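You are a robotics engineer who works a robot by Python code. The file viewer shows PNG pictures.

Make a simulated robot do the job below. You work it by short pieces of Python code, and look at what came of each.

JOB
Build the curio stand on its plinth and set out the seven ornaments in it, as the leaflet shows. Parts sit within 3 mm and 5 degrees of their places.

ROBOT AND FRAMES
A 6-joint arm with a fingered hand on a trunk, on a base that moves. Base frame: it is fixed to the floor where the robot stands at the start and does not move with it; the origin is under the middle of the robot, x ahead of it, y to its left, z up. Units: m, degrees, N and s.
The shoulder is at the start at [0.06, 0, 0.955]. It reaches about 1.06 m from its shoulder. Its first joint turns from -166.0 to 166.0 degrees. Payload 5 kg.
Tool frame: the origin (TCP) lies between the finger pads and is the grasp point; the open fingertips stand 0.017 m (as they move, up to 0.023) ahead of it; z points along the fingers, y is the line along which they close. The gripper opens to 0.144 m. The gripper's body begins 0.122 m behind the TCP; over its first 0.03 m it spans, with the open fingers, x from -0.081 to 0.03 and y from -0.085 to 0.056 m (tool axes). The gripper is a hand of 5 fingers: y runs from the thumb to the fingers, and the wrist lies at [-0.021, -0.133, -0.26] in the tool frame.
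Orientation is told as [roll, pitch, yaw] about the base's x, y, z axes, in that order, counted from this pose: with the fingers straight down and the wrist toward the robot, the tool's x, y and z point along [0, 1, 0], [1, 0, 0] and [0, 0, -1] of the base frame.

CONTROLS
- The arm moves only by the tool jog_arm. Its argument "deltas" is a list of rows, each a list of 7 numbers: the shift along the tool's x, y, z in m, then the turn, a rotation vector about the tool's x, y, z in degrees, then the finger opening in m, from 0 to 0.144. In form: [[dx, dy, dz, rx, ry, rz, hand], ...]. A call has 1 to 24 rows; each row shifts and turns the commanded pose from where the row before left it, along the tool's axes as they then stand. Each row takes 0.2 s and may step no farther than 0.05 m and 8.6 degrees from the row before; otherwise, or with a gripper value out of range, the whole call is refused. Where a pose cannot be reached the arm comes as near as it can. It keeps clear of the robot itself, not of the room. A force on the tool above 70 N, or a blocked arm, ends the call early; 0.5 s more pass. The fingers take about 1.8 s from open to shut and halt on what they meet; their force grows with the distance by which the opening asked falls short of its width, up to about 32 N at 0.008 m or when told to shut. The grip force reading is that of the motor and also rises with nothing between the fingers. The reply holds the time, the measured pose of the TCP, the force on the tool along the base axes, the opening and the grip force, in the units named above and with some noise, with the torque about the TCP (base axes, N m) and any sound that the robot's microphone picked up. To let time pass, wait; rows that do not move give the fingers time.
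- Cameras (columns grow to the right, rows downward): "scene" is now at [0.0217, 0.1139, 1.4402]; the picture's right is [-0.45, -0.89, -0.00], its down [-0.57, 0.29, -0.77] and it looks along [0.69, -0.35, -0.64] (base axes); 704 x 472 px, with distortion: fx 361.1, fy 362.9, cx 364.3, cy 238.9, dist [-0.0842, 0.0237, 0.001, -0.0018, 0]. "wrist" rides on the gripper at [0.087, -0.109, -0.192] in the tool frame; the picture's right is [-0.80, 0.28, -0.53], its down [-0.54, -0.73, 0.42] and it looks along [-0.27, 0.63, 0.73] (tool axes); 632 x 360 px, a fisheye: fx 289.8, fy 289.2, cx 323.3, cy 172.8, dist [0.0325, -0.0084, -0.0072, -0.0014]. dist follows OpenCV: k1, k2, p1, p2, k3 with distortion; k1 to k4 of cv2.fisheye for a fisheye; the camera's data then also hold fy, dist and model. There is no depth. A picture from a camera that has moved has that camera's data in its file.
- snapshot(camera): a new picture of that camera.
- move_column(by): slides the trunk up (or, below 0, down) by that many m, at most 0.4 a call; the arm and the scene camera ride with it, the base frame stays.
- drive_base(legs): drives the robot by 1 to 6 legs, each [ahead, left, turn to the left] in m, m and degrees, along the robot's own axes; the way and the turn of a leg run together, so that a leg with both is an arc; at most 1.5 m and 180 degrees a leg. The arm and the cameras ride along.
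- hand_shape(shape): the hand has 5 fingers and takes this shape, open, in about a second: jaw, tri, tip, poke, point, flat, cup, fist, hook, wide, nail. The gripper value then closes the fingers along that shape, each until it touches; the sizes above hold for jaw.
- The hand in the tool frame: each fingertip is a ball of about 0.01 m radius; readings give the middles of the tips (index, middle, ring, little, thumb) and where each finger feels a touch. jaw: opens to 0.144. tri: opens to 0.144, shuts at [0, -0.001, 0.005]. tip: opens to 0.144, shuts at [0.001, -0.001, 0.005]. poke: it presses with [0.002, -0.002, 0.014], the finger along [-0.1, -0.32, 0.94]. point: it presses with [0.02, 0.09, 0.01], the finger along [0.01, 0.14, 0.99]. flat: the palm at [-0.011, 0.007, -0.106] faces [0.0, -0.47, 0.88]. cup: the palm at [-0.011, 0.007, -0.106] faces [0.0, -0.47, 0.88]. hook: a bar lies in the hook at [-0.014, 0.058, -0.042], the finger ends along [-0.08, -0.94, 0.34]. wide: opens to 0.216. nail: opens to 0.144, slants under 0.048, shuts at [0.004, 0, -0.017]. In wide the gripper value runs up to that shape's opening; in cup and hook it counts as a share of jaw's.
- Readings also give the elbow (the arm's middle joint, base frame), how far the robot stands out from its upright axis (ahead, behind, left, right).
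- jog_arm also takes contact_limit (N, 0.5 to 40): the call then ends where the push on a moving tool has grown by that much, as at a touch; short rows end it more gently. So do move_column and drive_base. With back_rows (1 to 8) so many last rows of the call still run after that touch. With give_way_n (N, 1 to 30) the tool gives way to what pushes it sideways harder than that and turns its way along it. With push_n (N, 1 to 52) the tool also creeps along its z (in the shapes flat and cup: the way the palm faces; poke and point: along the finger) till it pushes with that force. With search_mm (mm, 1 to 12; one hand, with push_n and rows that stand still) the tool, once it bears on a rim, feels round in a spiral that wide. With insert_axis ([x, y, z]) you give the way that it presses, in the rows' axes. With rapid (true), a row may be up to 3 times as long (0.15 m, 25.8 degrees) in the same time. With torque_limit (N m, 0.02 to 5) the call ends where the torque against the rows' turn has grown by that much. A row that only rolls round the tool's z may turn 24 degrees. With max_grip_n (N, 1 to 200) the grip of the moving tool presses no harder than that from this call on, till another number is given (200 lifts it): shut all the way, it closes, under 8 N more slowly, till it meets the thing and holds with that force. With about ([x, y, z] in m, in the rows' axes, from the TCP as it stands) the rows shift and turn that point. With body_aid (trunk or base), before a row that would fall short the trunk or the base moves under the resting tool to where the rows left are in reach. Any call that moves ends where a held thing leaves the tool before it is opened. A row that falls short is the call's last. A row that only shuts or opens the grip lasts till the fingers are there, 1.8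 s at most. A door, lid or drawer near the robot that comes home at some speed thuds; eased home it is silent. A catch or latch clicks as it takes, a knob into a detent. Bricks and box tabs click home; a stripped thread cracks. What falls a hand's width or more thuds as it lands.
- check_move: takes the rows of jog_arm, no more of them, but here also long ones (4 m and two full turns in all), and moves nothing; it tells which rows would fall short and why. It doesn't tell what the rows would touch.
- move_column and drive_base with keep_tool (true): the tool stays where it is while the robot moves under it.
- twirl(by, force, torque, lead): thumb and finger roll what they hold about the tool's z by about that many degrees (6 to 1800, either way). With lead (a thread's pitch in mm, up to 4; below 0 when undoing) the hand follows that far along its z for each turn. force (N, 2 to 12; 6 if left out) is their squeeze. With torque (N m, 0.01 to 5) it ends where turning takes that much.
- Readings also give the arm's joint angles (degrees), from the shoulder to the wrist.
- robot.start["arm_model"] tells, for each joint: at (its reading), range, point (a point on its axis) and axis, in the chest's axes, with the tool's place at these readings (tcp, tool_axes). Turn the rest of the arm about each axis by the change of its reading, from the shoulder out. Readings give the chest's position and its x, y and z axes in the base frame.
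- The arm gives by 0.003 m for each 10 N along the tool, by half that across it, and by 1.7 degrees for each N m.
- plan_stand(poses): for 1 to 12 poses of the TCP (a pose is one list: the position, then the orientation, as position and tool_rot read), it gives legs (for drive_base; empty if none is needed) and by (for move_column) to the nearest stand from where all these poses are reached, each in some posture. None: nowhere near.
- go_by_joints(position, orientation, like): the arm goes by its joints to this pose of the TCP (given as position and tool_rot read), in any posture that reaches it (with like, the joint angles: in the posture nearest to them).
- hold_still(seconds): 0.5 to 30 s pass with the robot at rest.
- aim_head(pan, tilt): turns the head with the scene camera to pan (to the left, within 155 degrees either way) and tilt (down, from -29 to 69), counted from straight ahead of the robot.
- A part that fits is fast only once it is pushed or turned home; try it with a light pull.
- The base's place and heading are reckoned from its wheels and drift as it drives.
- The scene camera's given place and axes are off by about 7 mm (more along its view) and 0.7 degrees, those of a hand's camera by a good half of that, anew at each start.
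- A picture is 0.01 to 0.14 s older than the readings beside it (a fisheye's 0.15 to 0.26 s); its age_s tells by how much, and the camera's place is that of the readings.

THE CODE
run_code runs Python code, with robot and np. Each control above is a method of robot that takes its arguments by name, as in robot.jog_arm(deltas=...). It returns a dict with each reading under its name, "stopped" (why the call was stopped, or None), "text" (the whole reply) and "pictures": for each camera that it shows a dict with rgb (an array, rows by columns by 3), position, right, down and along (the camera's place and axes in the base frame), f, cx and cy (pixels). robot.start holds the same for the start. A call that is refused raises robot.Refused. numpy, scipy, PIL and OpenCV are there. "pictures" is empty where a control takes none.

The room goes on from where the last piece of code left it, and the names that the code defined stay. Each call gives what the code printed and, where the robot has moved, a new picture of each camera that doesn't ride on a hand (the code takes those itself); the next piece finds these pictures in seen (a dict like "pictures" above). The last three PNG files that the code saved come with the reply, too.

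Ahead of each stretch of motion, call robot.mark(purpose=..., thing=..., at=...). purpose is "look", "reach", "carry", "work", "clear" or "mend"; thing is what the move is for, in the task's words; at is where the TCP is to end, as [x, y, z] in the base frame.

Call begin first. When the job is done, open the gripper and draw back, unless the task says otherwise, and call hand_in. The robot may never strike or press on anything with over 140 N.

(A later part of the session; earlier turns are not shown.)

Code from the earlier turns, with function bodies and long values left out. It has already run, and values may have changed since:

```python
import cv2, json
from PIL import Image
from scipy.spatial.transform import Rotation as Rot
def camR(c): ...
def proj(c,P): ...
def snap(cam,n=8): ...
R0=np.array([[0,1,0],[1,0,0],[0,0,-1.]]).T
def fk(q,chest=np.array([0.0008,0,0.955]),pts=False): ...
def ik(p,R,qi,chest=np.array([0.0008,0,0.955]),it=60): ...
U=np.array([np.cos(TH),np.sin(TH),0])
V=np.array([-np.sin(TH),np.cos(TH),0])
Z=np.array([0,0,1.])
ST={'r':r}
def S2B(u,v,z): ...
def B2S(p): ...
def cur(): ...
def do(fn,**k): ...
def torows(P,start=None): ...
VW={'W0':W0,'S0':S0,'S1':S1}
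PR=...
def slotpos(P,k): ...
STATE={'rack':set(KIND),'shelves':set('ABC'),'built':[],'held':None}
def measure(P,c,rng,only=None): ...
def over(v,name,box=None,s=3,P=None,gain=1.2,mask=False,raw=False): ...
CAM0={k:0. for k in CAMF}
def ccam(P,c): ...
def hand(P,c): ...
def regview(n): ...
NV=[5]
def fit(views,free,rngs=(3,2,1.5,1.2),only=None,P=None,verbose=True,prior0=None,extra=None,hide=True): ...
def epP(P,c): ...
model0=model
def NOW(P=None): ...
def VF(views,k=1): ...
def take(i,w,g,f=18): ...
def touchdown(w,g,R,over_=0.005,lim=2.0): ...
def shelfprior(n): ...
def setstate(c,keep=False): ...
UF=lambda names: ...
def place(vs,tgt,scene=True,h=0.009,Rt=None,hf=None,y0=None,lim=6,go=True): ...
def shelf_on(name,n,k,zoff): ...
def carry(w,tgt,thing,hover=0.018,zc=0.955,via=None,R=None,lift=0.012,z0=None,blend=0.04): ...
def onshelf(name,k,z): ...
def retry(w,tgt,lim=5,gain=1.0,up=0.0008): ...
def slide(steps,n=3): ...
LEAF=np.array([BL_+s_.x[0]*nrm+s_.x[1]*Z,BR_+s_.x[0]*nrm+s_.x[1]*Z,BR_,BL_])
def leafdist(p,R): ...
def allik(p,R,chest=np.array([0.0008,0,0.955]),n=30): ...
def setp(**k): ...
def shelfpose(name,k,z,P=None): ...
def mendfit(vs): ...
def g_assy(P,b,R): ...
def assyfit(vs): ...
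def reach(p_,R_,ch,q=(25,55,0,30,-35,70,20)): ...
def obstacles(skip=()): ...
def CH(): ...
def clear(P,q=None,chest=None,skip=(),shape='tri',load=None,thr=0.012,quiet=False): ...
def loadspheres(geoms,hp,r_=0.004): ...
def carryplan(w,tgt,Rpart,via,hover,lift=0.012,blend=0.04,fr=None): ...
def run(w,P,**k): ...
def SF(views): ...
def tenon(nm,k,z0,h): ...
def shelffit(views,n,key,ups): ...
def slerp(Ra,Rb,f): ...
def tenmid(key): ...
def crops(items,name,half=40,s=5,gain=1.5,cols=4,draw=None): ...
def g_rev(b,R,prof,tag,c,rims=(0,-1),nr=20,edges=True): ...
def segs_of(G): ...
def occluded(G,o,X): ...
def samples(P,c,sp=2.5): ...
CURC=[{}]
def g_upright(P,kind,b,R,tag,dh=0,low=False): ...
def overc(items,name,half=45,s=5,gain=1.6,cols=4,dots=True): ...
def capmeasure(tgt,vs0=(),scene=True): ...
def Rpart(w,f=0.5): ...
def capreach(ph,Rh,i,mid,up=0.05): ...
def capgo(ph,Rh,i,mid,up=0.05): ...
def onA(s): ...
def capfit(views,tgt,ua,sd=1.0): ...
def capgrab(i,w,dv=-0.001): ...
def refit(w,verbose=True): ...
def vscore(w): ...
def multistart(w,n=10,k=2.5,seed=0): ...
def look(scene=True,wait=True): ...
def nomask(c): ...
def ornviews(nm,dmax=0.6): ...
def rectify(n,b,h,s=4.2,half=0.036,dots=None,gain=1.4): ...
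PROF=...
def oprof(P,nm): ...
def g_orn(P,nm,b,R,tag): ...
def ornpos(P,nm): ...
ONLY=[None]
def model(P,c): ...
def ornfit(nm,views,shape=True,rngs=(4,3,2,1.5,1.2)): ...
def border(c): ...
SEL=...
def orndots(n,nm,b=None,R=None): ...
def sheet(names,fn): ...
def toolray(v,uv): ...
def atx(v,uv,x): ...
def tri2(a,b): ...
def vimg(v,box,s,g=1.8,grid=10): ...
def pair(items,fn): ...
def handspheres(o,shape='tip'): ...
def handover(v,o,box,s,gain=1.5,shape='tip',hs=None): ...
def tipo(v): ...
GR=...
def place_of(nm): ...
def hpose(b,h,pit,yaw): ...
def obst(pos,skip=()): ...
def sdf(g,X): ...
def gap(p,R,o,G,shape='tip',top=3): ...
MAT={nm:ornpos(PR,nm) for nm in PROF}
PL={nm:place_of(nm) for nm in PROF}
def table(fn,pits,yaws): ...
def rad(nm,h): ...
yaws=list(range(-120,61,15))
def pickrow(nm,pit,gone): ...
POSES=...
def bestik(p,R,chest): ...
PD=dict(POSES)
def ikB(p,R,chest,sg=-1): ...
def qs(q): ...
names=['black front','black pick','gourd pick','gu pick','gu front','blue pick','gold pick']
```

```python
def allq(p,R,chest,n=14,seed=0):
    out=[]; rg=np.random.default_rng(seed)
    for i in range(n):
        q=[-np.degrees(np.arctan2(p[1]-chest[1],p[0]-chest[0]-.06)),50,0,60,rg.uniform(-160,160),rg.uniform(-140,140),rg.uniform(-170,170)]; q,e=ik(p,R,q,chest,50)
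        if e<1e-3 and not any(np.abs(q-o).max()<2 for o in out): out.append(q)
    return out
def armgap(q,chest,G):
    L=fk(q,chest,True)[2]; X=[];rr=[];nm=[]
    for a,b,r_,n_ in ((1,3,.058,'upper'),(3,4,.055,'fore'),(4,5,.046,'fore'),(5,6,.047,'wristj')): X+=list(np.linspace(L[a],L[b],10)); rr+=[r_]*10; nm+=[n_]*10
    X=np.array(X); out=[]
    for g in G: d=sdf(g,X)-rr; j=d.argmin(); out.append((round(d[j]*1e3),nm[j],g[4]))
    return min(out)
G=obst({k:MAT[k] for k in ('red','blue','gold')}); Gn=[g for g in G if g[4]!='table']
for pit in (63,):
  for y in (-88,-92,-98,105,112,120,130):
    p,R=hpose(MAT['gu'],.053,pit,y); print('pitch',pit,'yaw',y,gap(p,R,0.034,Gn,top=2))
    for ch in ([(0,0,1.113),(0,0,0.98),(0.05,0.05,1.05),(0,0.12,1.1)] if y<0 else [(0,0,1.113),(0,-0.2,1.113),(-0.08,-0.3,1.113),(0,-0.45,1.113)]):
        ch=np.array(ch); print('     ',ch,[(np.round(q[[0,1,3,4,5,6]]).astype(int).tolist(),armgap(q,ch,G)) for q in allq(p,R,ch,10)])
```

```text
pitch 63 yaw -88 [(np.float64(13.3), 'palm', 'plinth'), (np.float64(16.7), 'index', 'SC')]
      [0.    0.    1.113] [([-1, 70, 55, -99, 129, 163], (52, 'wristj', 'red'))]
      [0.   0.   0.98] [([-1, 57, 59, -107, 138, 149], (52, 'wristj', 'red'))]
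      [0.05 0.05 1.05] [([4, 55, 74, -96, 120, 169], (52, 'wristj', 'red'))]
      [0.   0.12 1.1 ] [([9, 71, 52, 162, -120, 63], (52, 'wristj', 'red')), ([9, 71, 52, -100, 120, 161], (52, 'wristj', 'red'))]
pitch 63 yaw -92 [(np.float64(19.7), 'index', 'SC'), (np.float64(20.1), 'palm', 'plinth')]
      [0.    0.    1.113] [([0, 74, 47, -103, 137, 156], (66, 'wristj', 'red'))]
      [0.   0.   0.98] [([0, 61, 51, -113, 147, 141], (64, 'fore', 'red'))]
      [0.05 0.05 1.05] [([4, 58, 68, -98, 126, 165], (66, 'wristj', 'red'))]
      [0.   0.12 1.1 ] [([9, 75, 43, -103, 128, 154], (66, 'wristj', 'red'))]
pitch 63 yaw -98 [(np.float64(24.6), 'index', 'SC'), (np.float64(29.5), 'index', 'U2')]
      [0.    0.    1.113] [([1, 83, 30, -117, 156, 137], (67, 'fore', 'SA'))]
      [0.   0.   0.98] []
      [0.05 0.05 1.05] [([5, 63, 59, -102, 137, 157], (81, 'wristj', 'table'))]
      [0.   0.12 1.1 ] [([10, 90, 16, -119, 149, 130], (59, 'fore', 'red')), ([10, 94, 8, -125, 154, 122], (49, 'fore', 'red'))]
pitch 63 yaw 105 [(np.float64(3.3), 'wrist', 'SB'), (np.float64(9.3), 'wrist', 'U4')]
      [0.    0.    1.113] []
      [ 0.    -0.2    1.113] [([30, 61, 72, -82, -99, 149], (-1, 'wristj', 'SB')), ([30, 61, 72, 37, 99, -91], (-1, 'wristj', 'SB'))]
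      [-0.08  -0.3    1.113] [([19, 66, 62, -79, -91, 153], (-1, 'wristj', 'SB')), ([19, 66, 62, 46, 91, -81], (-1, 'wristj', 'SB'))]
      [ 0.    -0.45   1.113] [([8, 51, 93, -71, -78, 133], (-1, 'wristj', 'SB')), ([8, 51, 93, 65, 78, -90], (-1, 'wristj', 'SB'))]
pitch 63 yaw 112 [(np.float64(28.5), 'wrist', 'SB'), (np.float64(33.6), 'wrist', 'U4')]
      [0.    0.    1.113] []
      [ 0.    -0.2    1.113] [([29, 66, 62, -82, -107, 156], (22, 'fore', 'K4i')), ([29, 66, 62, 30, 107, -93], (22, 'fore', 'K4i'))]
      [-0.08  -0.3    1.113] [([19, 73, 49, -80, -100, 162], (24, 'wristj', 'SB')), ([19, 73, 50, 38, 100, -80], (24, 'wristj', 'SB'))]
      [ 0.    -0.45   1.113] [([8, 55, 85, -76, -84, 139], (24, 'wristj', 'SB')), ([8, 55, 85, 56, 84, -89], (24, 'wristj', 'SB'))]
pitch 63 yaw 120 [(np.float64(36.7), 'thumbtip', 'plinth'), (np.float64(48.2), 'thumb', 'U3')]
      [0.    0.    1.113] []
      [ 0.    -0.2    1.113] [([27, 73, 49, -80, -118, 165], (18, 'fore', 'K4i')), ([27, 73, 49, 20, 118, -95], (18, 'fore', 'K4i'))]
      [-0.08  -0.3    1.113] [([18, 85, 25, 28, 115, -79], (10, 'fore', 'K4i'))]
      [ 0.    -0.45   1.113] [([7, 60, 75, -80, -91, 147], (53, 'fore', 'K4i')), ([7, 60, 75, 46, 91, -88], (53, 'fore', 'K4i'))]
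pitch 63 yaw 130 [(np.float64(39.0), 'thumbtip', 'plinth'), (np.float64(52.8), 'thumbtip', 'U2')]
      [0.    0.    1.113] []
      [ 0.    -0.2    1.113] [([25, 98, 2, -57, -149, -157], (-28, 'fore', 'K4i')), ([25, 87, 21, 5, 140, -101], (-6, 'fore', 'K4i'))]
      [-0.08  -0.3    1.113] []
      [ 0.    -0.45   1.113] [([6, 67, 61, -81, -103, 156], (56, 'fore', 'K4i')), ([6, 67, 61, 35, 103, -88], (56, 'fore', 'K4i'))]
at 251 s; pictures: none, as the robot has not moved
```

```python
xs=np.arange(0.6,-1.2,-0.004); ys=np.arange(0.8,-1.4,-0.004); XY=np.stack(np.meshgrid(xs,ys,indexing='ij'),-1); X=np.c_[XY.reshape(-1,2),np.zeros(XY.size//2)]
def floor(vn):
    c=VW[vn]; cc=ccam(PR,c); ql=(X-cc['position'])@camR(cc); ok=ql[:,2]>0.35*np.linalg.norm(ql,axis=1); uv=np.full((len(X),2),-10.,np.float32); uv[ok]=proj(cc,X[ok]); uv=uv.reshape(len(xs),len(ys),2)
    t=np.uint8(cv2.remap(np.float32(c['rgb']),uv[...,0],uv[...,1],cv2.INTER_LINEAR))
    for (bx,by),col in (((0,0),(255,255,255)),((-0.15,0),(0,255,0)),((-0.1,-0.42),(0,255,255))): cv2.circle(t,(int((0.8-by)/.004),int((0.6-bx)/.004)),int(.32/.004),col,1)
    cv2.putText(t,vn,(4,16),0,.5,(255,255,0),1); return t
T=[floor(v) for v in ('W91','W62','W81','W75','W71','W52')]
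Image.fromarray(np.concatenate([np.concatenate(T[:3],1),np.concatenate(T[3:],1)],0)).save('a.png')
print([k for k in VW if k[0]!='W'][:12])
```

```text
['S0', 'S1', 'S2', 'S5', 'S6', 'S7', 'S8', 'S9', 'S10', 'S11', 'S14', 'S15']
at 251 s; pictures: a.png
```

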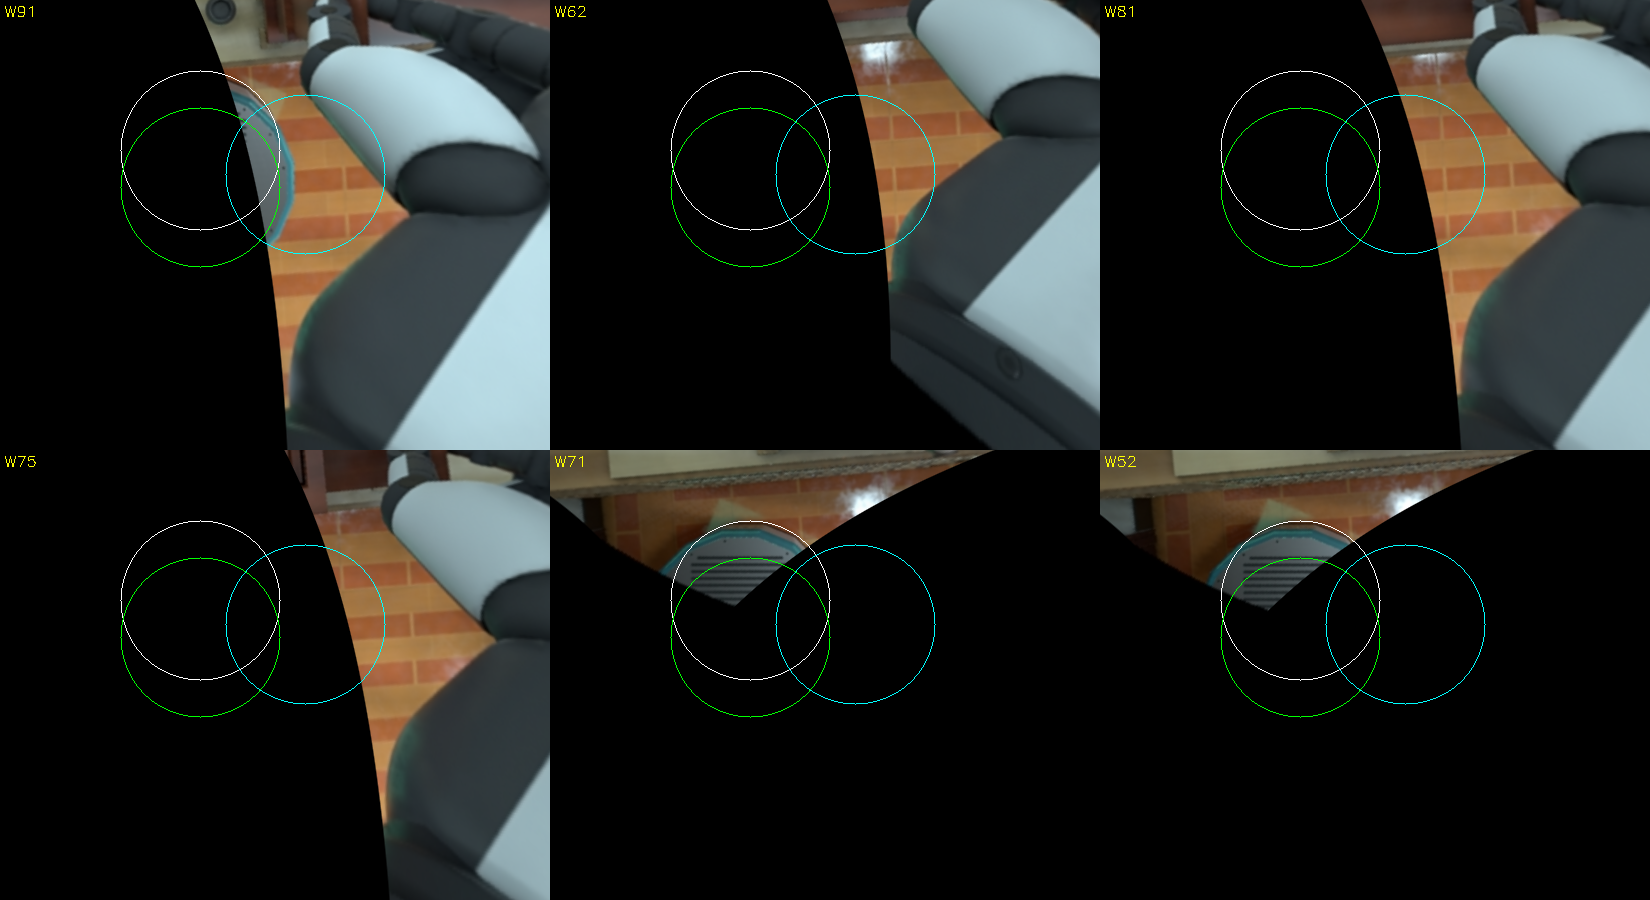

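```python
def g_rev2(b,R,prof,tag,c,nr=20):
    o=c.get('position',b+np.array([-.5,0,.5])); ol=(o-b)@R; rho=max(np.hypot(ol[0],ol[1]),1e-4); a0=np.arctan2(ol[1],ol[0])
    z=np.interp(np.arange(0,len(prof)-.75,.5),np.arange(len(prof)),prof[:,0]); r_=np.interp(z,prof[:,0],prof[:,1]); s=np.interp(z,prof[:,0],np.gradient(prof[:,1],prof[:,0]))
    cs=(r_+s*(ol[2]-z))/rho; da=np.arccos(np.clip(cs,-1,1)); ok=(np.abs(cs[:-1])<1)|(np.abs(cs[1:])<1); ok&=np.abs(np.diff(da))<0.9; S=[]; F=[]
    for sg in (1,-1):
        a=a0+sg*da; X=np.c_[r_*np.cos(a),r_*np.sin(a),z]; S.append(np.stack([X[:-1],X[1:]],1)); F.append(ok)
    a=a0+np.linspace(0,2*np.pi,nr+1); k=1+(1/np.cos(np.pi/nr)-1)*.66
    for i in (0,-1):
        X=np.c_[k*prof[i,1]*np.cos(a),k*prof[i,1]*np.sin(a),np.full(nr+1,prof[i,0])]; S.append(np.stack([X[:-1],X[1:]],1)); F.append(np.ones(nr,bool))
    return ('rev',b,R,prof,tag,True,b+np.concatenate(S)@R.T,np.concatenate(F))
def g_orn(P,nm,b,R,tag): return [g_rev2(b,R,oprof(P,nm),tag,CURC[0])]
for nm in PROF:
    ornfit(nm,SEL[nm]); PR[nm+'x']=PR[nm+'y']=0.
sheet(['green','red'],'a.png'); sheet(['gourd','gu'],'b.png'); sheet(['black','blue','gold'],'c.png')
```

```text
coarse n 474 score 511.0 (was 507.7) greenu 588.4, greenv 19.3
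W31:93/0.30 W51:90/0.33 W59:53/0.45 W70:81/0.27 W47:95/0.31 S71:77/0.19 extra  greenu 588.6±0.1, greenv 19.1±0.1, greenH 83.0±0.2, greenr0 14.6±0.1, greenr1 13.7±0.8, greenr2 12.7±0.3, greenr3 13.6±0.2, greenr4 14.9±0.2, greenr5 17.3±0.1, greenr6 20.2±0.1, greenr7 21.4±0.2, greenr8 20.7±0.2, greenr9 15.6±0.2, greenr10 7.7±0.7, greenr11 5.6±0.2, greenr12 7.1±0.1
coarse n 478 score 598.8 (was 598.2) redu 634.0, redv -58.0
W31:79/0.18 W51:92/0.26 W47:71/0.24 W70:61/0.33 W92:25/0.70 S71:68/0.10 extra  redu 633.9±0.1, redv -58.1±0.1, redH 91.5±0.2, redr0 12.5±0.6, redr1 16.5±0.3, redr2 18.6±0.3, redr3 22.0±0.1, redr4 19.5±0.2, redr5 14.8±0.2, redr6 7.6±0.3, redr7 7.0±0.1, redr8 6.4±0.1, redr9 7.2±0.2, redr10 10.2±0.1
coarse n 581 score 446.9 (was 443.0) gourdu 758.3, gourdv 5.9
W66:91/0.32 W65:93/0.44 W25:26/0.46 W47:98/0.44 W70:96/0.48 S71:76/0.26 extra  gourdu 758.0±0.1, gourdv 5.4±0.1, gourdH 85.9±0.2, gourdr0 13.1±0.4, gourdr1 16.2±0.3, gourdr2 19.8±0.3, gourdr3 20.3±0.2, gourdr4 19.6±0.2, gourdr5 14.5±0.4, gourdr6 8.5±1.2, gourdr7 11.6±0.1, gourdr8 14.8±0.1, gourdr9 13.7±0.1, gourdr10 9.1±0.3, gourdr11 5.6±0.4, gourdr12 5.1±0.1, gourdr13 6.1±0.0
coarse n 674 score 705.2 (was 704.6) guu 640.0, guv -307.8
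W21:114/0.30 W16:81/0.23 W26:110/0.28 W66:69/0.25 W91:52/0.34 W60:116/0.32 extra  guu 640.0±0.1, guv -307.9±0.1, guH 86.1±0.1, gur0 18.0±0.1, gur1 15.1±0.3, gur2 10.5±0.4, gur3 10.8±0.2, gur4 12.9±0.2, gur5 14.9±0.1, gur6 14.2±0.2, gur7 11.4±0.2, gur8 10.7±0.2, gur9 13.0±0.2, gur10 16.8±0.2, gur11 21.3±0.0
coarse n 445 score 393.4 (was 388.6) blacku 545.5, blackv -104.9
W26:69/0.47 W32:44/0.49 W51:48/0.64 W70:46/0.63 W92:11/0.71 S71:62/0.40 extra  blacku 545.0±0.1, blackv -104.6±0.1, blackH 44.0±0.3, blackr0 19.3±0.1, blackr1 20.0±0.1, blackr2 21.3±0.1, blackr3 19.6±0.0, blackr4 17.9±0.1, blackr5 14.8±0.1, blackr6 15.2±0.1
coarse n 461 score 461.7 (was 460.8) blueu 665.8, bluev -670.5
W28:71/0.32 W27:54/0.34 W10:57/0.34 W77:58/0.68 W73:78/0.36 S60:63/0.30 extra  blueu 665.9±0.1, bluev -670.2±0.1, blueH 48.3±0.2, bluer0 13.8±0.2, bluer1 18.8±0.2, bluer2 21.4±0.2, bluer3 23.4±0.1, bluer4 21.4±0.1, bluer5 15.4±0.1, bluer6 10.9±0.2, bluer7 11.9±0.1
coarse n 482 score 499.3 (was 497.8) goldu 596.7, goldv -702.6
W28:82/0.39 W27:74/0.38 W10:60/0.31 W77:54/0.65 W15:66/0.24 S60:58/0.23 extra  goldu 596.7±0.1, goldv -702.8±0.2, goldH 35.9±0.2, goldr0 16.3±0.2, goldr1 19.6±0.2, goldr2 22.6±0.2, goldr3 24.5±0.1, goldr4 23.2±0.2, goldr5 20.2±0.3, goldr6 22.2±0.1
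at 251 s; pictures: a.png, b.png, c.png
```

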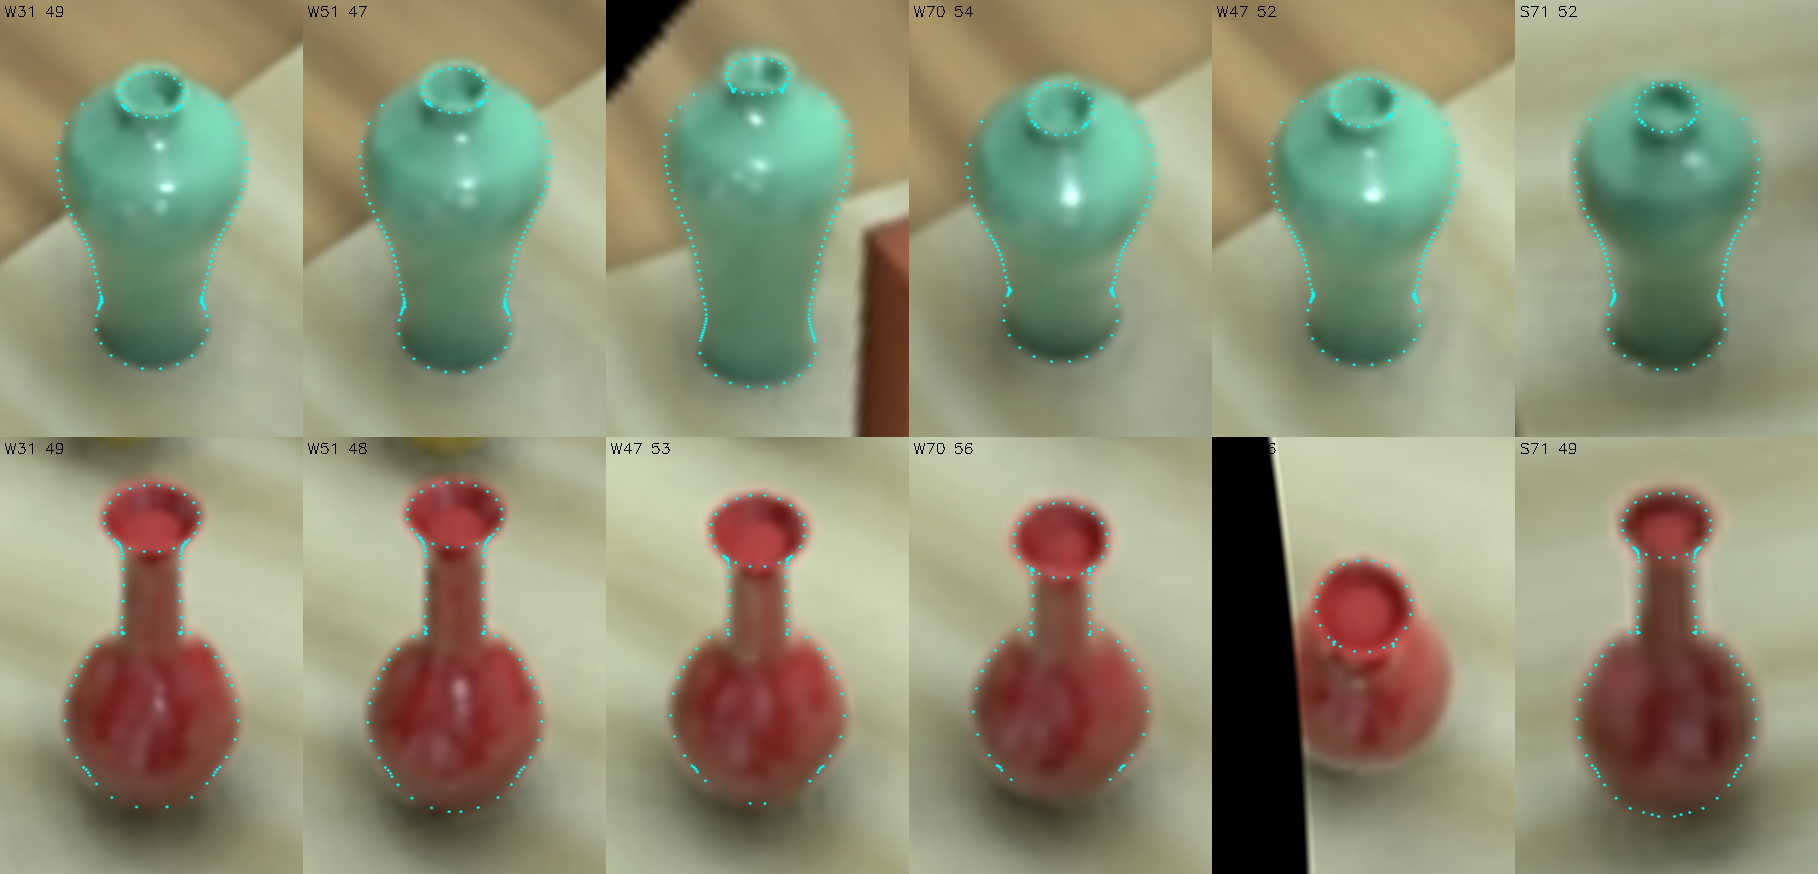

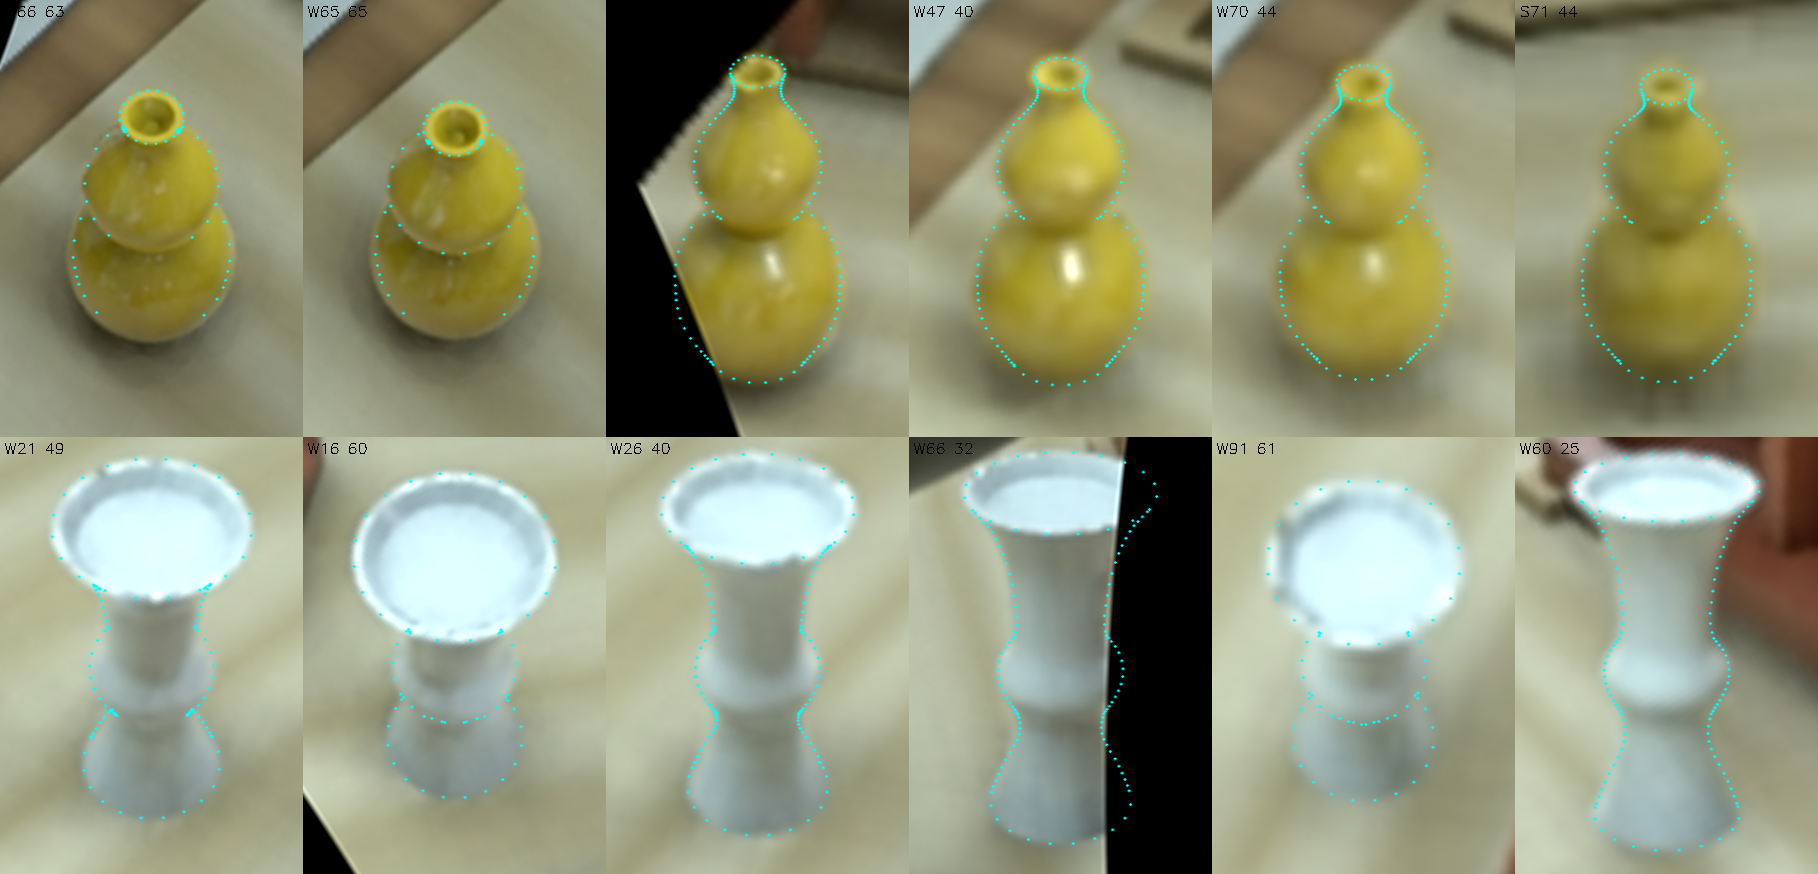

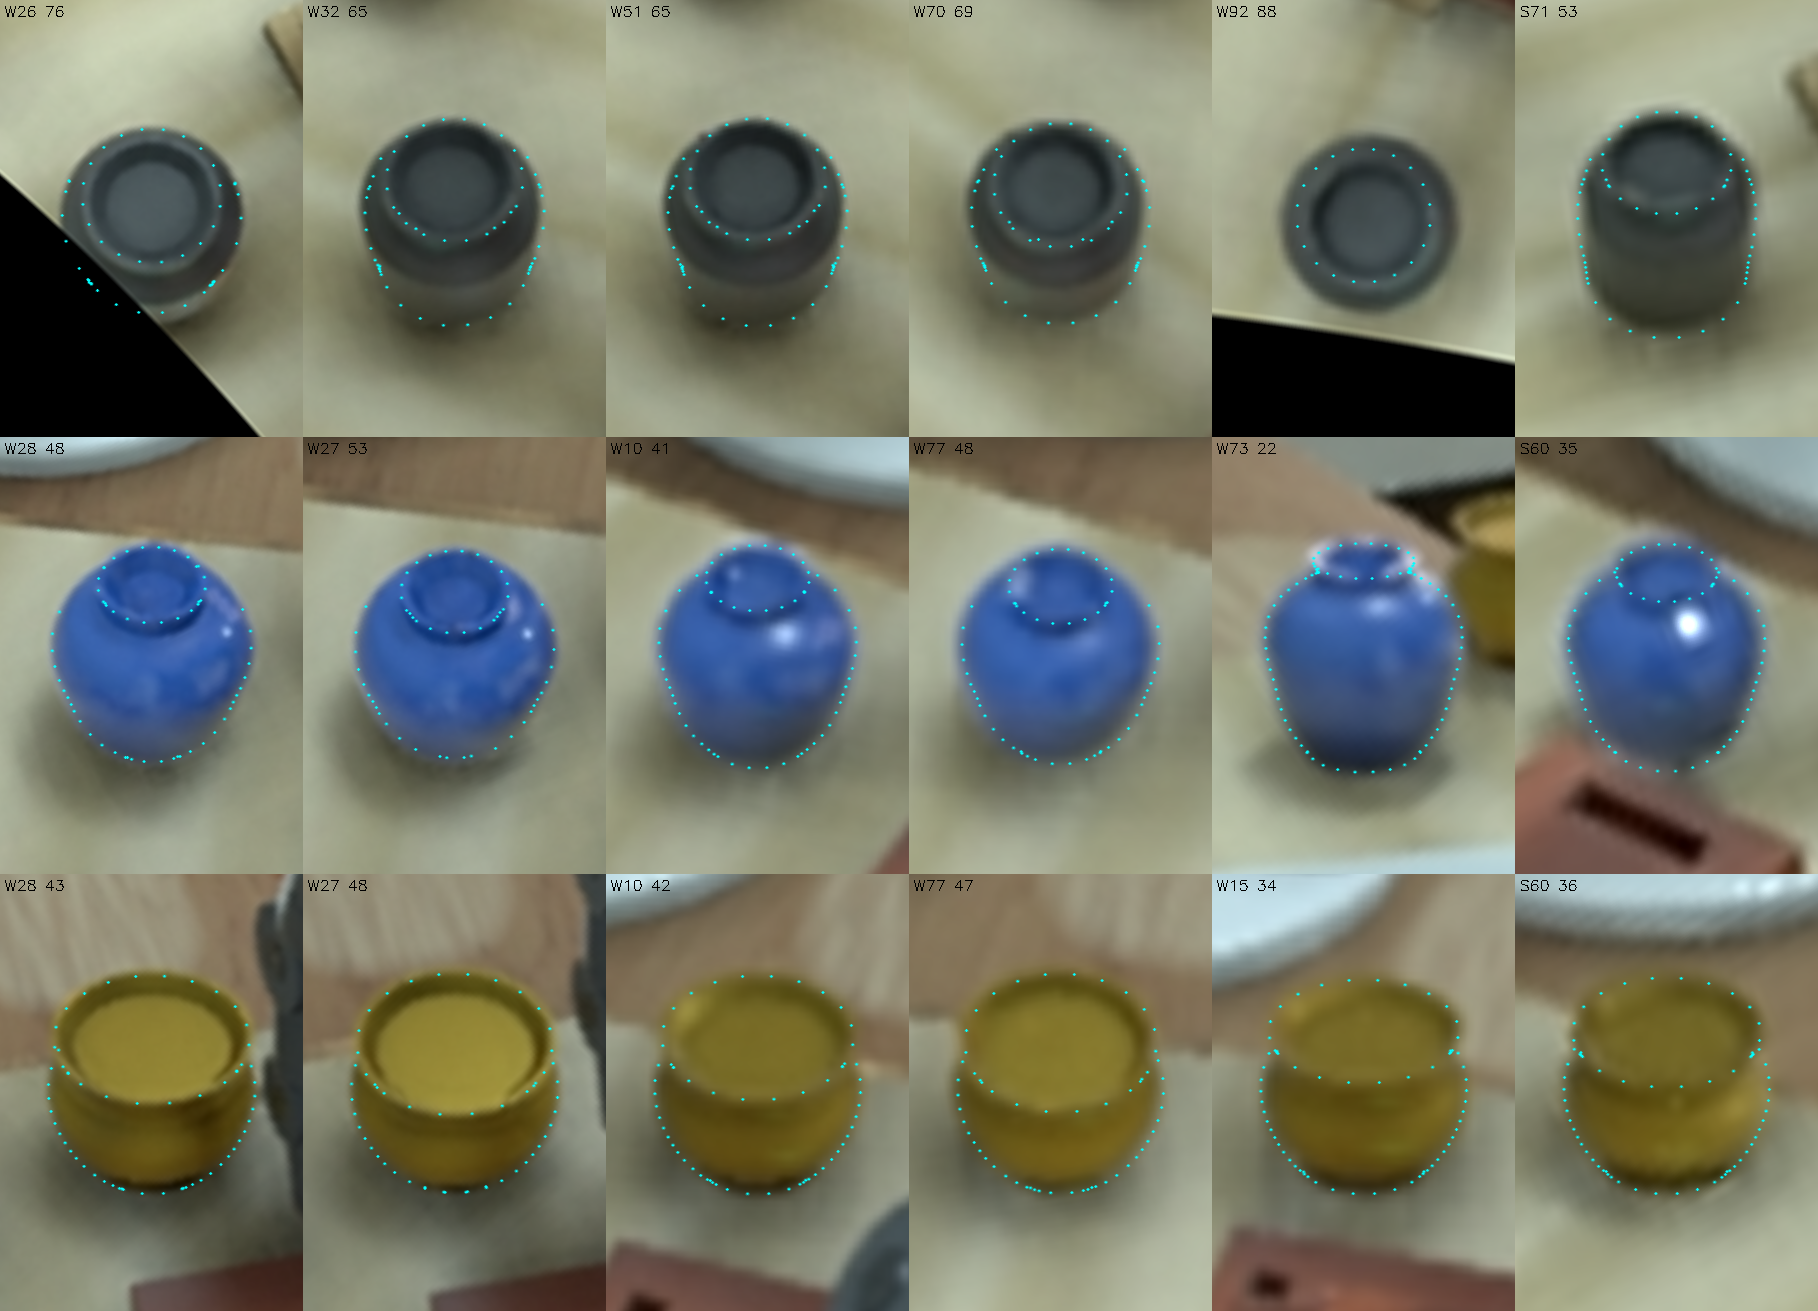

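```python
PR.update(blackr2=0.0205,blackr3=0.0203,blackr1=0.0198,gourdr2=0.0203,gourdr3=0.0212,gourdr4=0.0195,gourdr6=0.0095,gourdr0=0.012)
print(np.round(B2S(LEAF[0]),3),np.round(B2S(LEAF[1]),3),np.round(B2S(LEAF[2]),3),np.round(B2S(LEAF[3]),3))
def leaf(vn,a0=0,a1=1,b0=0,b1=1,W_=1500):
    c=VW[vn]; cc=ccam(PR,c); e1=LEAF[2]-LEAF[3]; e2=LEAF[0]-LEAF[3]; H_=int(W_*np.linalg.norm(e2)*(b1-b0)/np.linalg.norm(e1)/(a1-a0))
    X=LEAF[3]+np.linspace(a0,a1,W_)[None,:,None]*e1+np.linspace(b1,b0,H_)[:,None,None]*e2; uv=proj(cc,X.reshape(-1,3)).reshape(H_,W_,2).astype(np.float32)
    return cv2.remap(np.float32(c['rgb']),uv[...,0],uv[...,1],cv2.INTER_LANCZOS4)
sv=[v for v in VW if v[0]=='S']; print(sv)
A=leaf('S0',0,1,-.02,.42); B=np.mean([leaf(v,0,1,-.02,.42) for v in ('S75','S76','S77','S81','S82','S83','S84','S88','S91','S92','S71')],0)
Image.fromarray(np.uint8(np.clip(np.concatenate([A,B],0)*1.6,0,255))).save('a.png')
```

```text
[0.865 0.524 1.096] [0.893 0.106 1.096] [0.743 0.096 0.836] [0.715 0.514 0.836]
['S0', 'S1', 'S2', 'S5', 'S6', 'S7', 'S8', 'S9', 'S10', 'S11', 'S14', 'S15', 'S16', 'S19', 'S20', 'S21', 'S24', 'S27', 'S30', 'S31', 'S32', 'S35', 'S36', 'S37', 'S38', 'S39', 'S42', 'S43', 'S44', 'S45', 'S46', 'S47', 'S48', 'S49', 'S50', 'S51', 'S52', 'S53', 'S56', 'S57', 'S58', 'S59', 'S60', 'S62', 'S63', 'S64', 'S65', 'S68', 'S69', 'S70', 'S71', 'S75', 'S76', 'S77', 'S78', 'S81', 'S82', 'S83', 'S84', 'S85', 'S88', 'S89', 'S90', 'S91', 'S92']
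at 251 s; pictures: a.png
```

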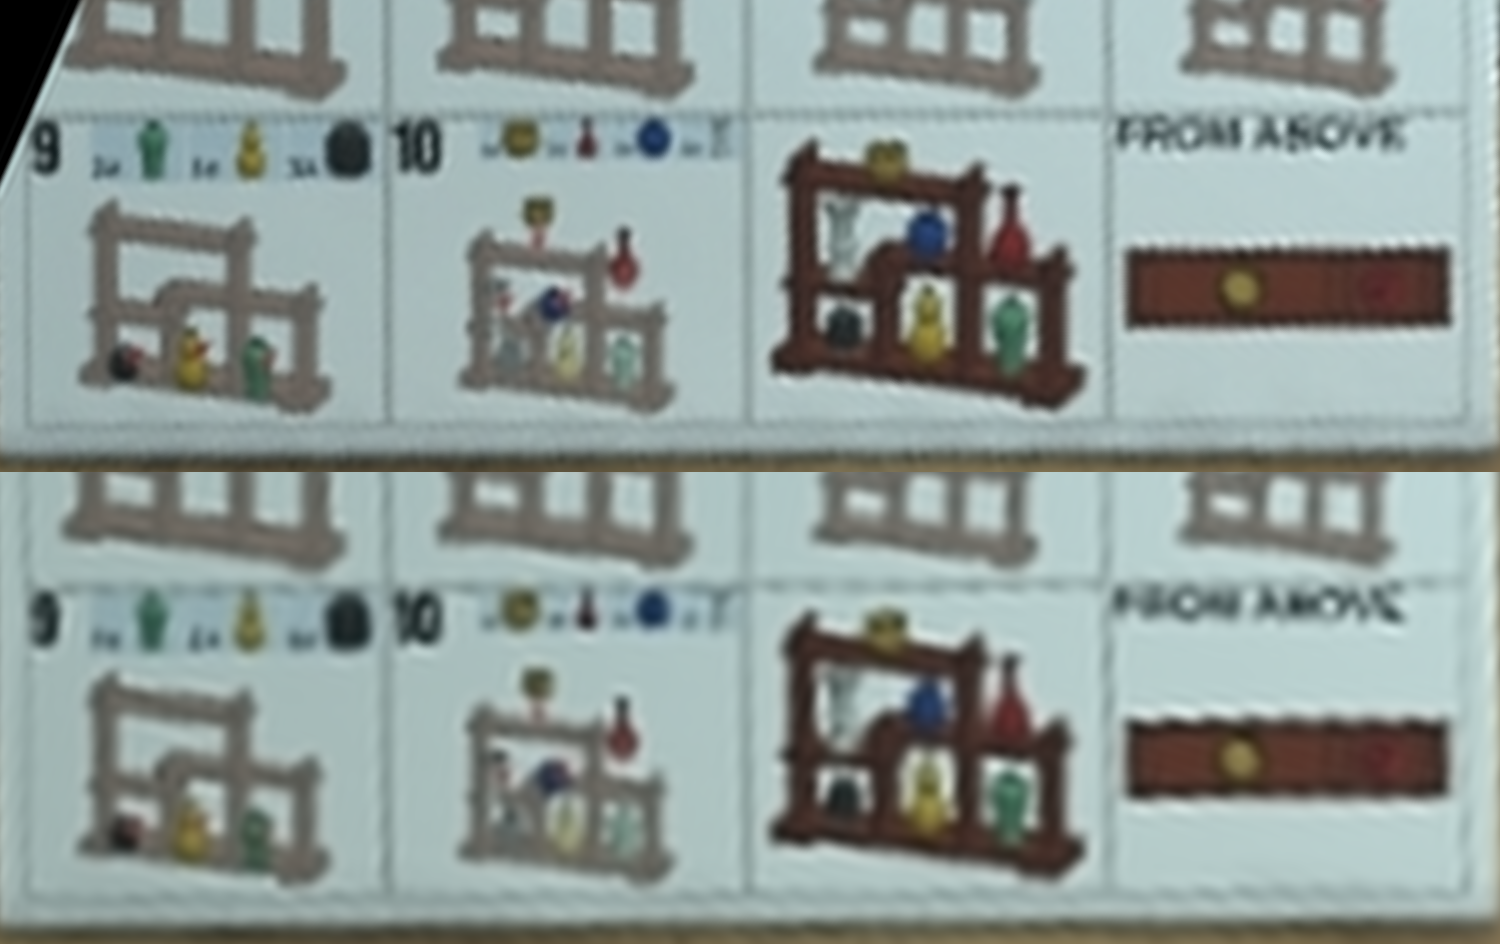

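```python
STATE['mat']=set(PROF); STATE['placed']=set(); STATE['orn']={}
def placedpos(P,nm):
    k,z={'black':(1.5,0),'gourd':(2.5,0),'green':(3.5,0),'gu':(1.5,.084),'blue':(2.5,.124),'red':(3.5,.124),'gold':(2,.208)}[nm]
    return slotpos(P,k)+S2B(P[nm+'x'],P[nm+'y'],z)
def model(P,c):
    CURC[0]=c; P=epP(P,c)
    if ONLY[0]: return g_orn(P,ONLY[0],ornpos(P,ONLY[0]),np.eye(3),ONLY[0])
    G=model0(P,c)
    for nm in sorted(c['state'].get('mat',())): G+=g_orn(P,nm,ornpos(P,nm),np.eye(3),nm)
    for nm in sorted(c['state'].get('placed',())): G+=g_orn(P,nm,placedpos(P,nm),np.eye(3),nm)
    return G
def POS(): return {**{n:ornpos(PR,n) for n in STATE['mat']},**{n:placedpos(NOW(),n) for n in STATE['placed']}}
fixed=lambda t:not t.startswith('held') and t not in PROF
def refit(w,verbose=True,k=1.0):
    ks=list(VF([w])); out=[]
    for mode in (0,1):
        for k_ in ks: PR[k_]=0.
        fit([w],VF([w],k*(1+mode)),rngs=(4,3,2,1.5,1.2) if mode else (2.5,1.5,1.2),prior0=CAM0,only=fixed,verbose=False)
        m=measure(PR,VW[w],1.5,fixed); out.append(((m['w']*np.exp(-.5*(m['d']/0.5)**2)).sum(),{k_:PR[k_] for k_ in ks}))
    PR.update(max(out,key=lambda o:o[0])[1]); fit([w],VF([w],k*1.3),rngs=(1.2,),prior0=CAM0,only=fixed,verbose=verbose)
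    if verbose: print('   scores',[round(o[0]) for o in out],'corr',np.round([PR[k_]*1e3 for k_ in ks],1))
BC={'d':np.zeros(3),'R':np.eye(3)}
def wsnap(name,n=6,cam='wrist'):
    c=snap(cam,n); c['position']=BC['R']@c['position']+BC['d']
    for k in ('right','down','along'): c[k]=BC['R']@c[k]
    p,R=cur(); c['tcp']=(BC['R']@p+BC['d'],BC['R']@R); c['r']={k:v for k,v in ST['r'].items() if k!='pictures'}; VW[name]=c; regview(name)
    if cam=='wrist': c['read']=c['tcp']; c['tcp']=hand(PR,c)
    setstate(c); return c
def ornload(nm,b,hp):
    pr=oprof(PR,nm); p,R=hp; X=[]
    for z in np.linspace(0.003,pr[-1,0]-0.003,8):
        r_=np.interp(z,pr[:,0],pr[:,1])-0.003
        for a in np.linspace(0,6.283,13)[:-1]: X.append(b+[r_*np.cos(a),r_*np.sin(a),z])
    X=(np.array(X)-p)@R; return np.c_[X,np.full(len(X),0.003)]
def clear(P,q=None,chest=None,skip=(),shape='tip',load=None,thr=0.015,quiet=False,pos=None,byq=False):
    q=np.array(ST['r']['joint angles'] if q is None else q,float); chest=CH() if chest is None else chest; G=obst(POS() if pos is None else pos,skip); best={}; em=0; qs=[]
    for i,x in enumerate(P):
        if byq: q,o=x; p,R=fk(q,chest)
        else: p,R,o=x; q,e=ik(p,R,q,chest,80); em=max(em,e)
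        qs.append(q); nm,S=handspheres(o,shape); nm=list(nm)
        if load is not None: S=np.r_[S,load]; nm+=['load']*len(load)
        X=p+S[:,:3]@R.T; rr=list(S[:,3]); L=fk(q,chest,True)[2]
        for a,b,r_,n_ in ((1,3,.058,'upperarm'),(3,4,.055,'forearm'),(4,5,.046,'forearm'),(5,6,.047,'wristjoint')):
            X=np.r_[X,np.linspace(L[a],L[b],10)]; rr+=[r_]*10; nm+=[n_]*10
        rr=np.array(rr)
        for g in G:
            d=sdf(g,X)-rr
            for j in np.where(d<thr)[0]:
                k=(nm[j].replace('tip',''),g[4])
                if k not in best or d[j]<best[k][0]: best[k]=(d[j],i)
    qs=np.array(qs)
    if not quiet: print('n',len(P),'ik err %.4f'%em,'q end',np.round(q).astype(int),' '.join('q%d %d..%d'%(j+1,qs[:,j].min(),qs[:,j].max()) for j in (3,4,5,6)),'max step %d'%(np.abs(np.diff(qs,axis=0)).max() if len(qs)>1 else 0),'|',', '.join('%s/%s %.0f@%d'%(k[0],k[1],v[0]*1e3,v[1]) for k,v in sorted(best.items(),key=lambda kv:kv[1][0])))
    return q,best,em
MAT={nm:ornpos(PR,nm) for nm in PROF}
w='W92'; ph,Rh=hand(PR,VW[w]); qn=np.array(ST['r']['joint angles'])
q1,_=ik(ph+Z*0.045,Rh,qn,CH()); ch1=CH()+[-0.15,0,0]
gB,RB=hpose(MAT['black'],.027,46,-20); pre=gB+Z*0.045-RB[:,2]*0.015
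qB=ikB(pre,RB,ch1); print(np.round(q1),np.round(qB))
clear([(q1+(qB-q1)*t,0.056) for t in np.linspace(0,1,25)],chest=ch1,byq=True,thr=0.05)
print(np.round([B2S(fk(q1+(qB-q1)*t,ch1)[0]) for t in np.linspace(0,1,9)],3))
for nm,(p,R) in list(PD.items())[:6]+[(k,PD[k]) for k in ('black front','red pick','red set')]: print(nm,qs(ikB(p,R,ch1)))
```

```text
[  5. -14.   0. 123. -58.  60.  96.] [-15.  30.   0. 114. 119. -65.  34.]
n 25 ik err 0.0000 q end [-15  30   0 114 119 -65  34] q4 114..122 q5 -57..119 q6 -64..60 q7 33..95 max step 7 | index/SC 18@24, index/U1 26@24, index/UT 27@24, index/U1t 29@24, thumb/black 34@24, index/black 35@24, thumb/red 40@22, middle/SC 50@24
[[ 0.381 -0.175  1.136]
 [ 0.444 -0.078  1.098]
 [ 0.502  0.001  1.091]
 [ 0.557  0.048  1.098]
 [ 0.604  0.056  1.101]
 [ 0.633  0.03   1.087]
 [ 0.635 -0.015  1.048]
 [ 0.602 -0.064  0.99 ]
 [ 0.531 -0.101  0.925]]
black pick  38 111  114  -63   39
black set  26 128   59  -42   48
green pick  37 111  101  -55   36
green set  35 110   28  -26   52
gourd pick  70  45  143  -84   13
gourd set  27 121   45  -33   46
black front  22 135   54  -44   53
red pick  33 108   87  -38   18
red set  36  79 -103  -49  159
at 251 s; pictures: none, as the robot has not moved
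```

```python
robot.mark(purpose='clear',thing='cap',at=[float(x) for x in ph+Z*0.045])
p,R=cur(); ST['o']=0.056
r=do(robot.jog_arm,deltas=torows([(p,R,0.027),(p+Z*0.008,R,0.027),(p+Z*0.03,R,0.045),(p+Z*0.048,R,0.056)]))
robot.mark(purpose='reach',thing='black jar',at=[float(x) for x in gB])
r=do(robot.drive_base,legs=[[-0.15,0,0]]); print(r['robot x, y, heading'],r['chest position'],r['chest axes'])
ST['r']=robot.hold_still(seconds=0.5)
NV[0]+=1; s='S%d'%NV[0]; c=wsnap(s,cam='scene')
over(s,'a.png',(300,170,640,380),4,gain=1.3)
```

```text
t 253.5 stop None S [ 0.5316 -0.1871  1.1365] rot [24.1, 2.6, -87.0] F [-0.8, 0.8, 0.2] T [0.01, 0.01, 0.01] open 0.0533 grip 0.0 q [4.0, -13.7, 0.0, 122.5, -58.1, 60.8, 96.1]
    {"joints allow a turn about the tool's z of": [160.0, -40.0]}
t 255.2 stop None S [ 0.3798 -0.1751  1.1365] rot [24.0, 2.5, -86.9] F [0.3, 0.8, -0.4] T [-0.02, -0.02, 0.02] open 0.0533 grip 0.0 q [4.1, -13.7, 0.0, 122.5, -58.1, 61.0, 95.9]
[-0.1548, -0.0028, 0.2] [-0.1546, 0.0003, 1.1138] [[1.0, 0.0023, -0.0003], [-0.0023, 1.0, -0.0002], [0.0003, 0.0002, 1.0]]
at 256 s; pictures: scene, a.png
```

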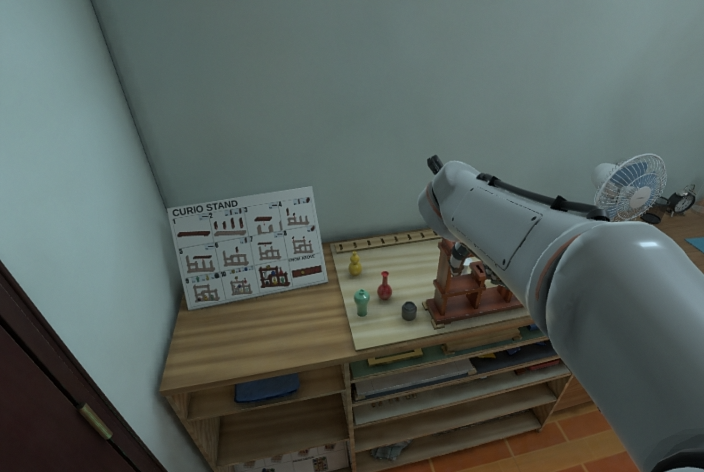

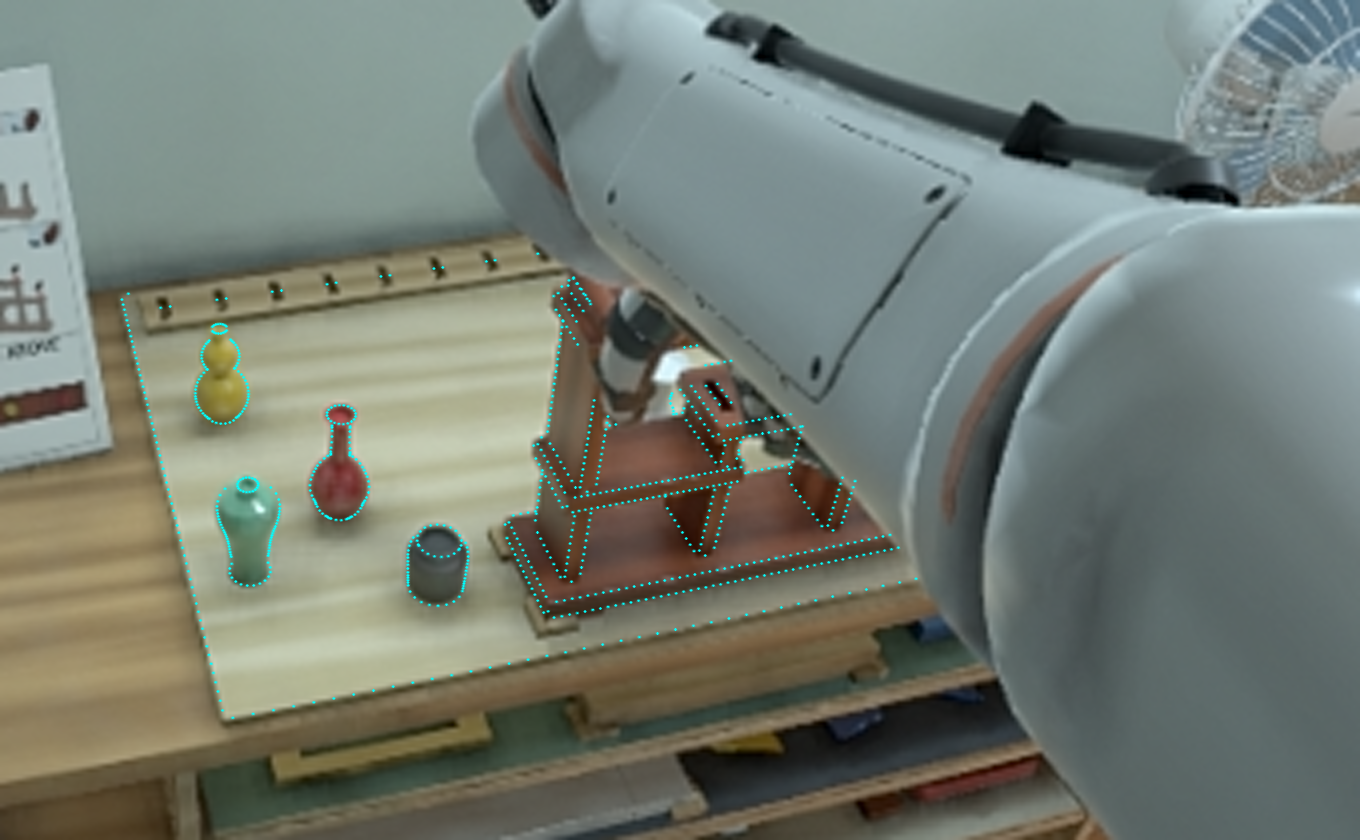

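```python
def basefix(s):
    fit([s],{k:v*6 for k,v in SF([s]).items()},rngs=(4,3,2,1.5,1.2),prior0=CAM0,only=fixed)
    c=VW[s]; a=ccam(PR,c); sv={k:PR[k] for k in SF([s])}
    for k in sv: PR[k]=0.
    b=ccam(PR,c); PR.update(sv); Rc=camR(a)@camR(b).T; rv=Rot.from_matrix(Rc).as_rotvec(); X0=S2B(0.55,-0.3,0.9); X1=a['position']+Rc@(X0-b['position'])
    Ry=Rot.from_rotvec([0,0,rv[2]]).as_matrix(); d=X1-Ry@X0; print('rot deg',np.round(np.degrees(rv),2),'shift at stand mm',np.round(B2S(X1-X0)*1e3,1)); d[2]=0
    BC['d']=Ry@BC['d']+d; BC['R']=Ry@BC['R']
basefix(s)
def R2rpy(R): return [float(x) for x in Rot.from_matrix(R@R0.T).as_euler('xyz',degrees=True)]
print(R2rpy(cur()[1]),ST['r']['tool_rot'])
def toread(p,R): return BC['R'].T@(p-BC['d']),BC['R'].T@R
pre=gB+Z*0.045-RB[:,2]*0.018
qn=np.array(ST['r']['joint angles']); qB=ikB(pre,RB,CH()); print(np.round(qB))
clear([(qn+(qB-qn)*t,0.056) for t in np.linspace(0,1,25)],byq=True,thr=0.05);
```

```text
S93:373/0.20 extra  
rot deg [0.01 0.05 0.05] shift at stand mm [ 1.  -1.2  0.1]
[23.999999999999996, 2.4999999999999973, -86.9] [24.0, 2.5, -86.9]
[-15.  30.   0. 114. 120. -65.  33.]
n 25 ik err 0.0000 q end [-15  30   0 114 120 -65  33] q4 113..122 q5 -58..119 q6 -65..61 q7 33..95 max step 7 | index/SC 19@24, index/U1 27@24, index/UT 28@24, index/U1t 31@24, thumb/black 36@24, index/black 37@24, thumb/red 42@23
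at 256 s; pictures: none, as the robot has not moved
```

```python
pr_,Rr_=toread(pre,RB)
r=do(robot.go_by_joints,position=[float(x) for x in pr_],orientation=R2rpy(Rr_),like=[float(x) for x in qB])
vs=look(scene=True); w=vs[0]
def ornlocal(nm,vs,keys=None,sd=0.003,rngs=(2.5,1.8,1.2)):
    keys=keys or ([nm+'u',nm+'v'] if nm in STATE['mat'] else [nm+'x',nm+'y']); fit(vs,{k:sd for k in keys},rngs=rngs,only=lambda t:t==nm)
print(np.round(B2S(hand(PR,VW[w])[0]-pre)*1e3,1), PR['blacku'],PR['blackv'])
over(w,'a.png',(0,0,632,360),2.5,gain=1.3)
```

```text
t 262.2 stop None S [ 0.5286 -0.0986  0.9269] rot [45.8, -0.2, -104.8] F [0.0, -0.2, -0.4] T [0.01, 0.01, -0.01] open 0.0551 grip 0.0 q [-15.2, 29.8, 0.0, 113.9, 119.9, -65.5, 33.4]
    {'heard': 'thud'}
W94:456/0.39 extra  
   scores [277, 278] corr [-1.   0.9 -1.6  0.2  0.4 -1.2]
[ 0.6  1.3 -0.2] 0.5450098853269265 -0.10460762821367116
at 263 s; pictures: scene, a.png
```

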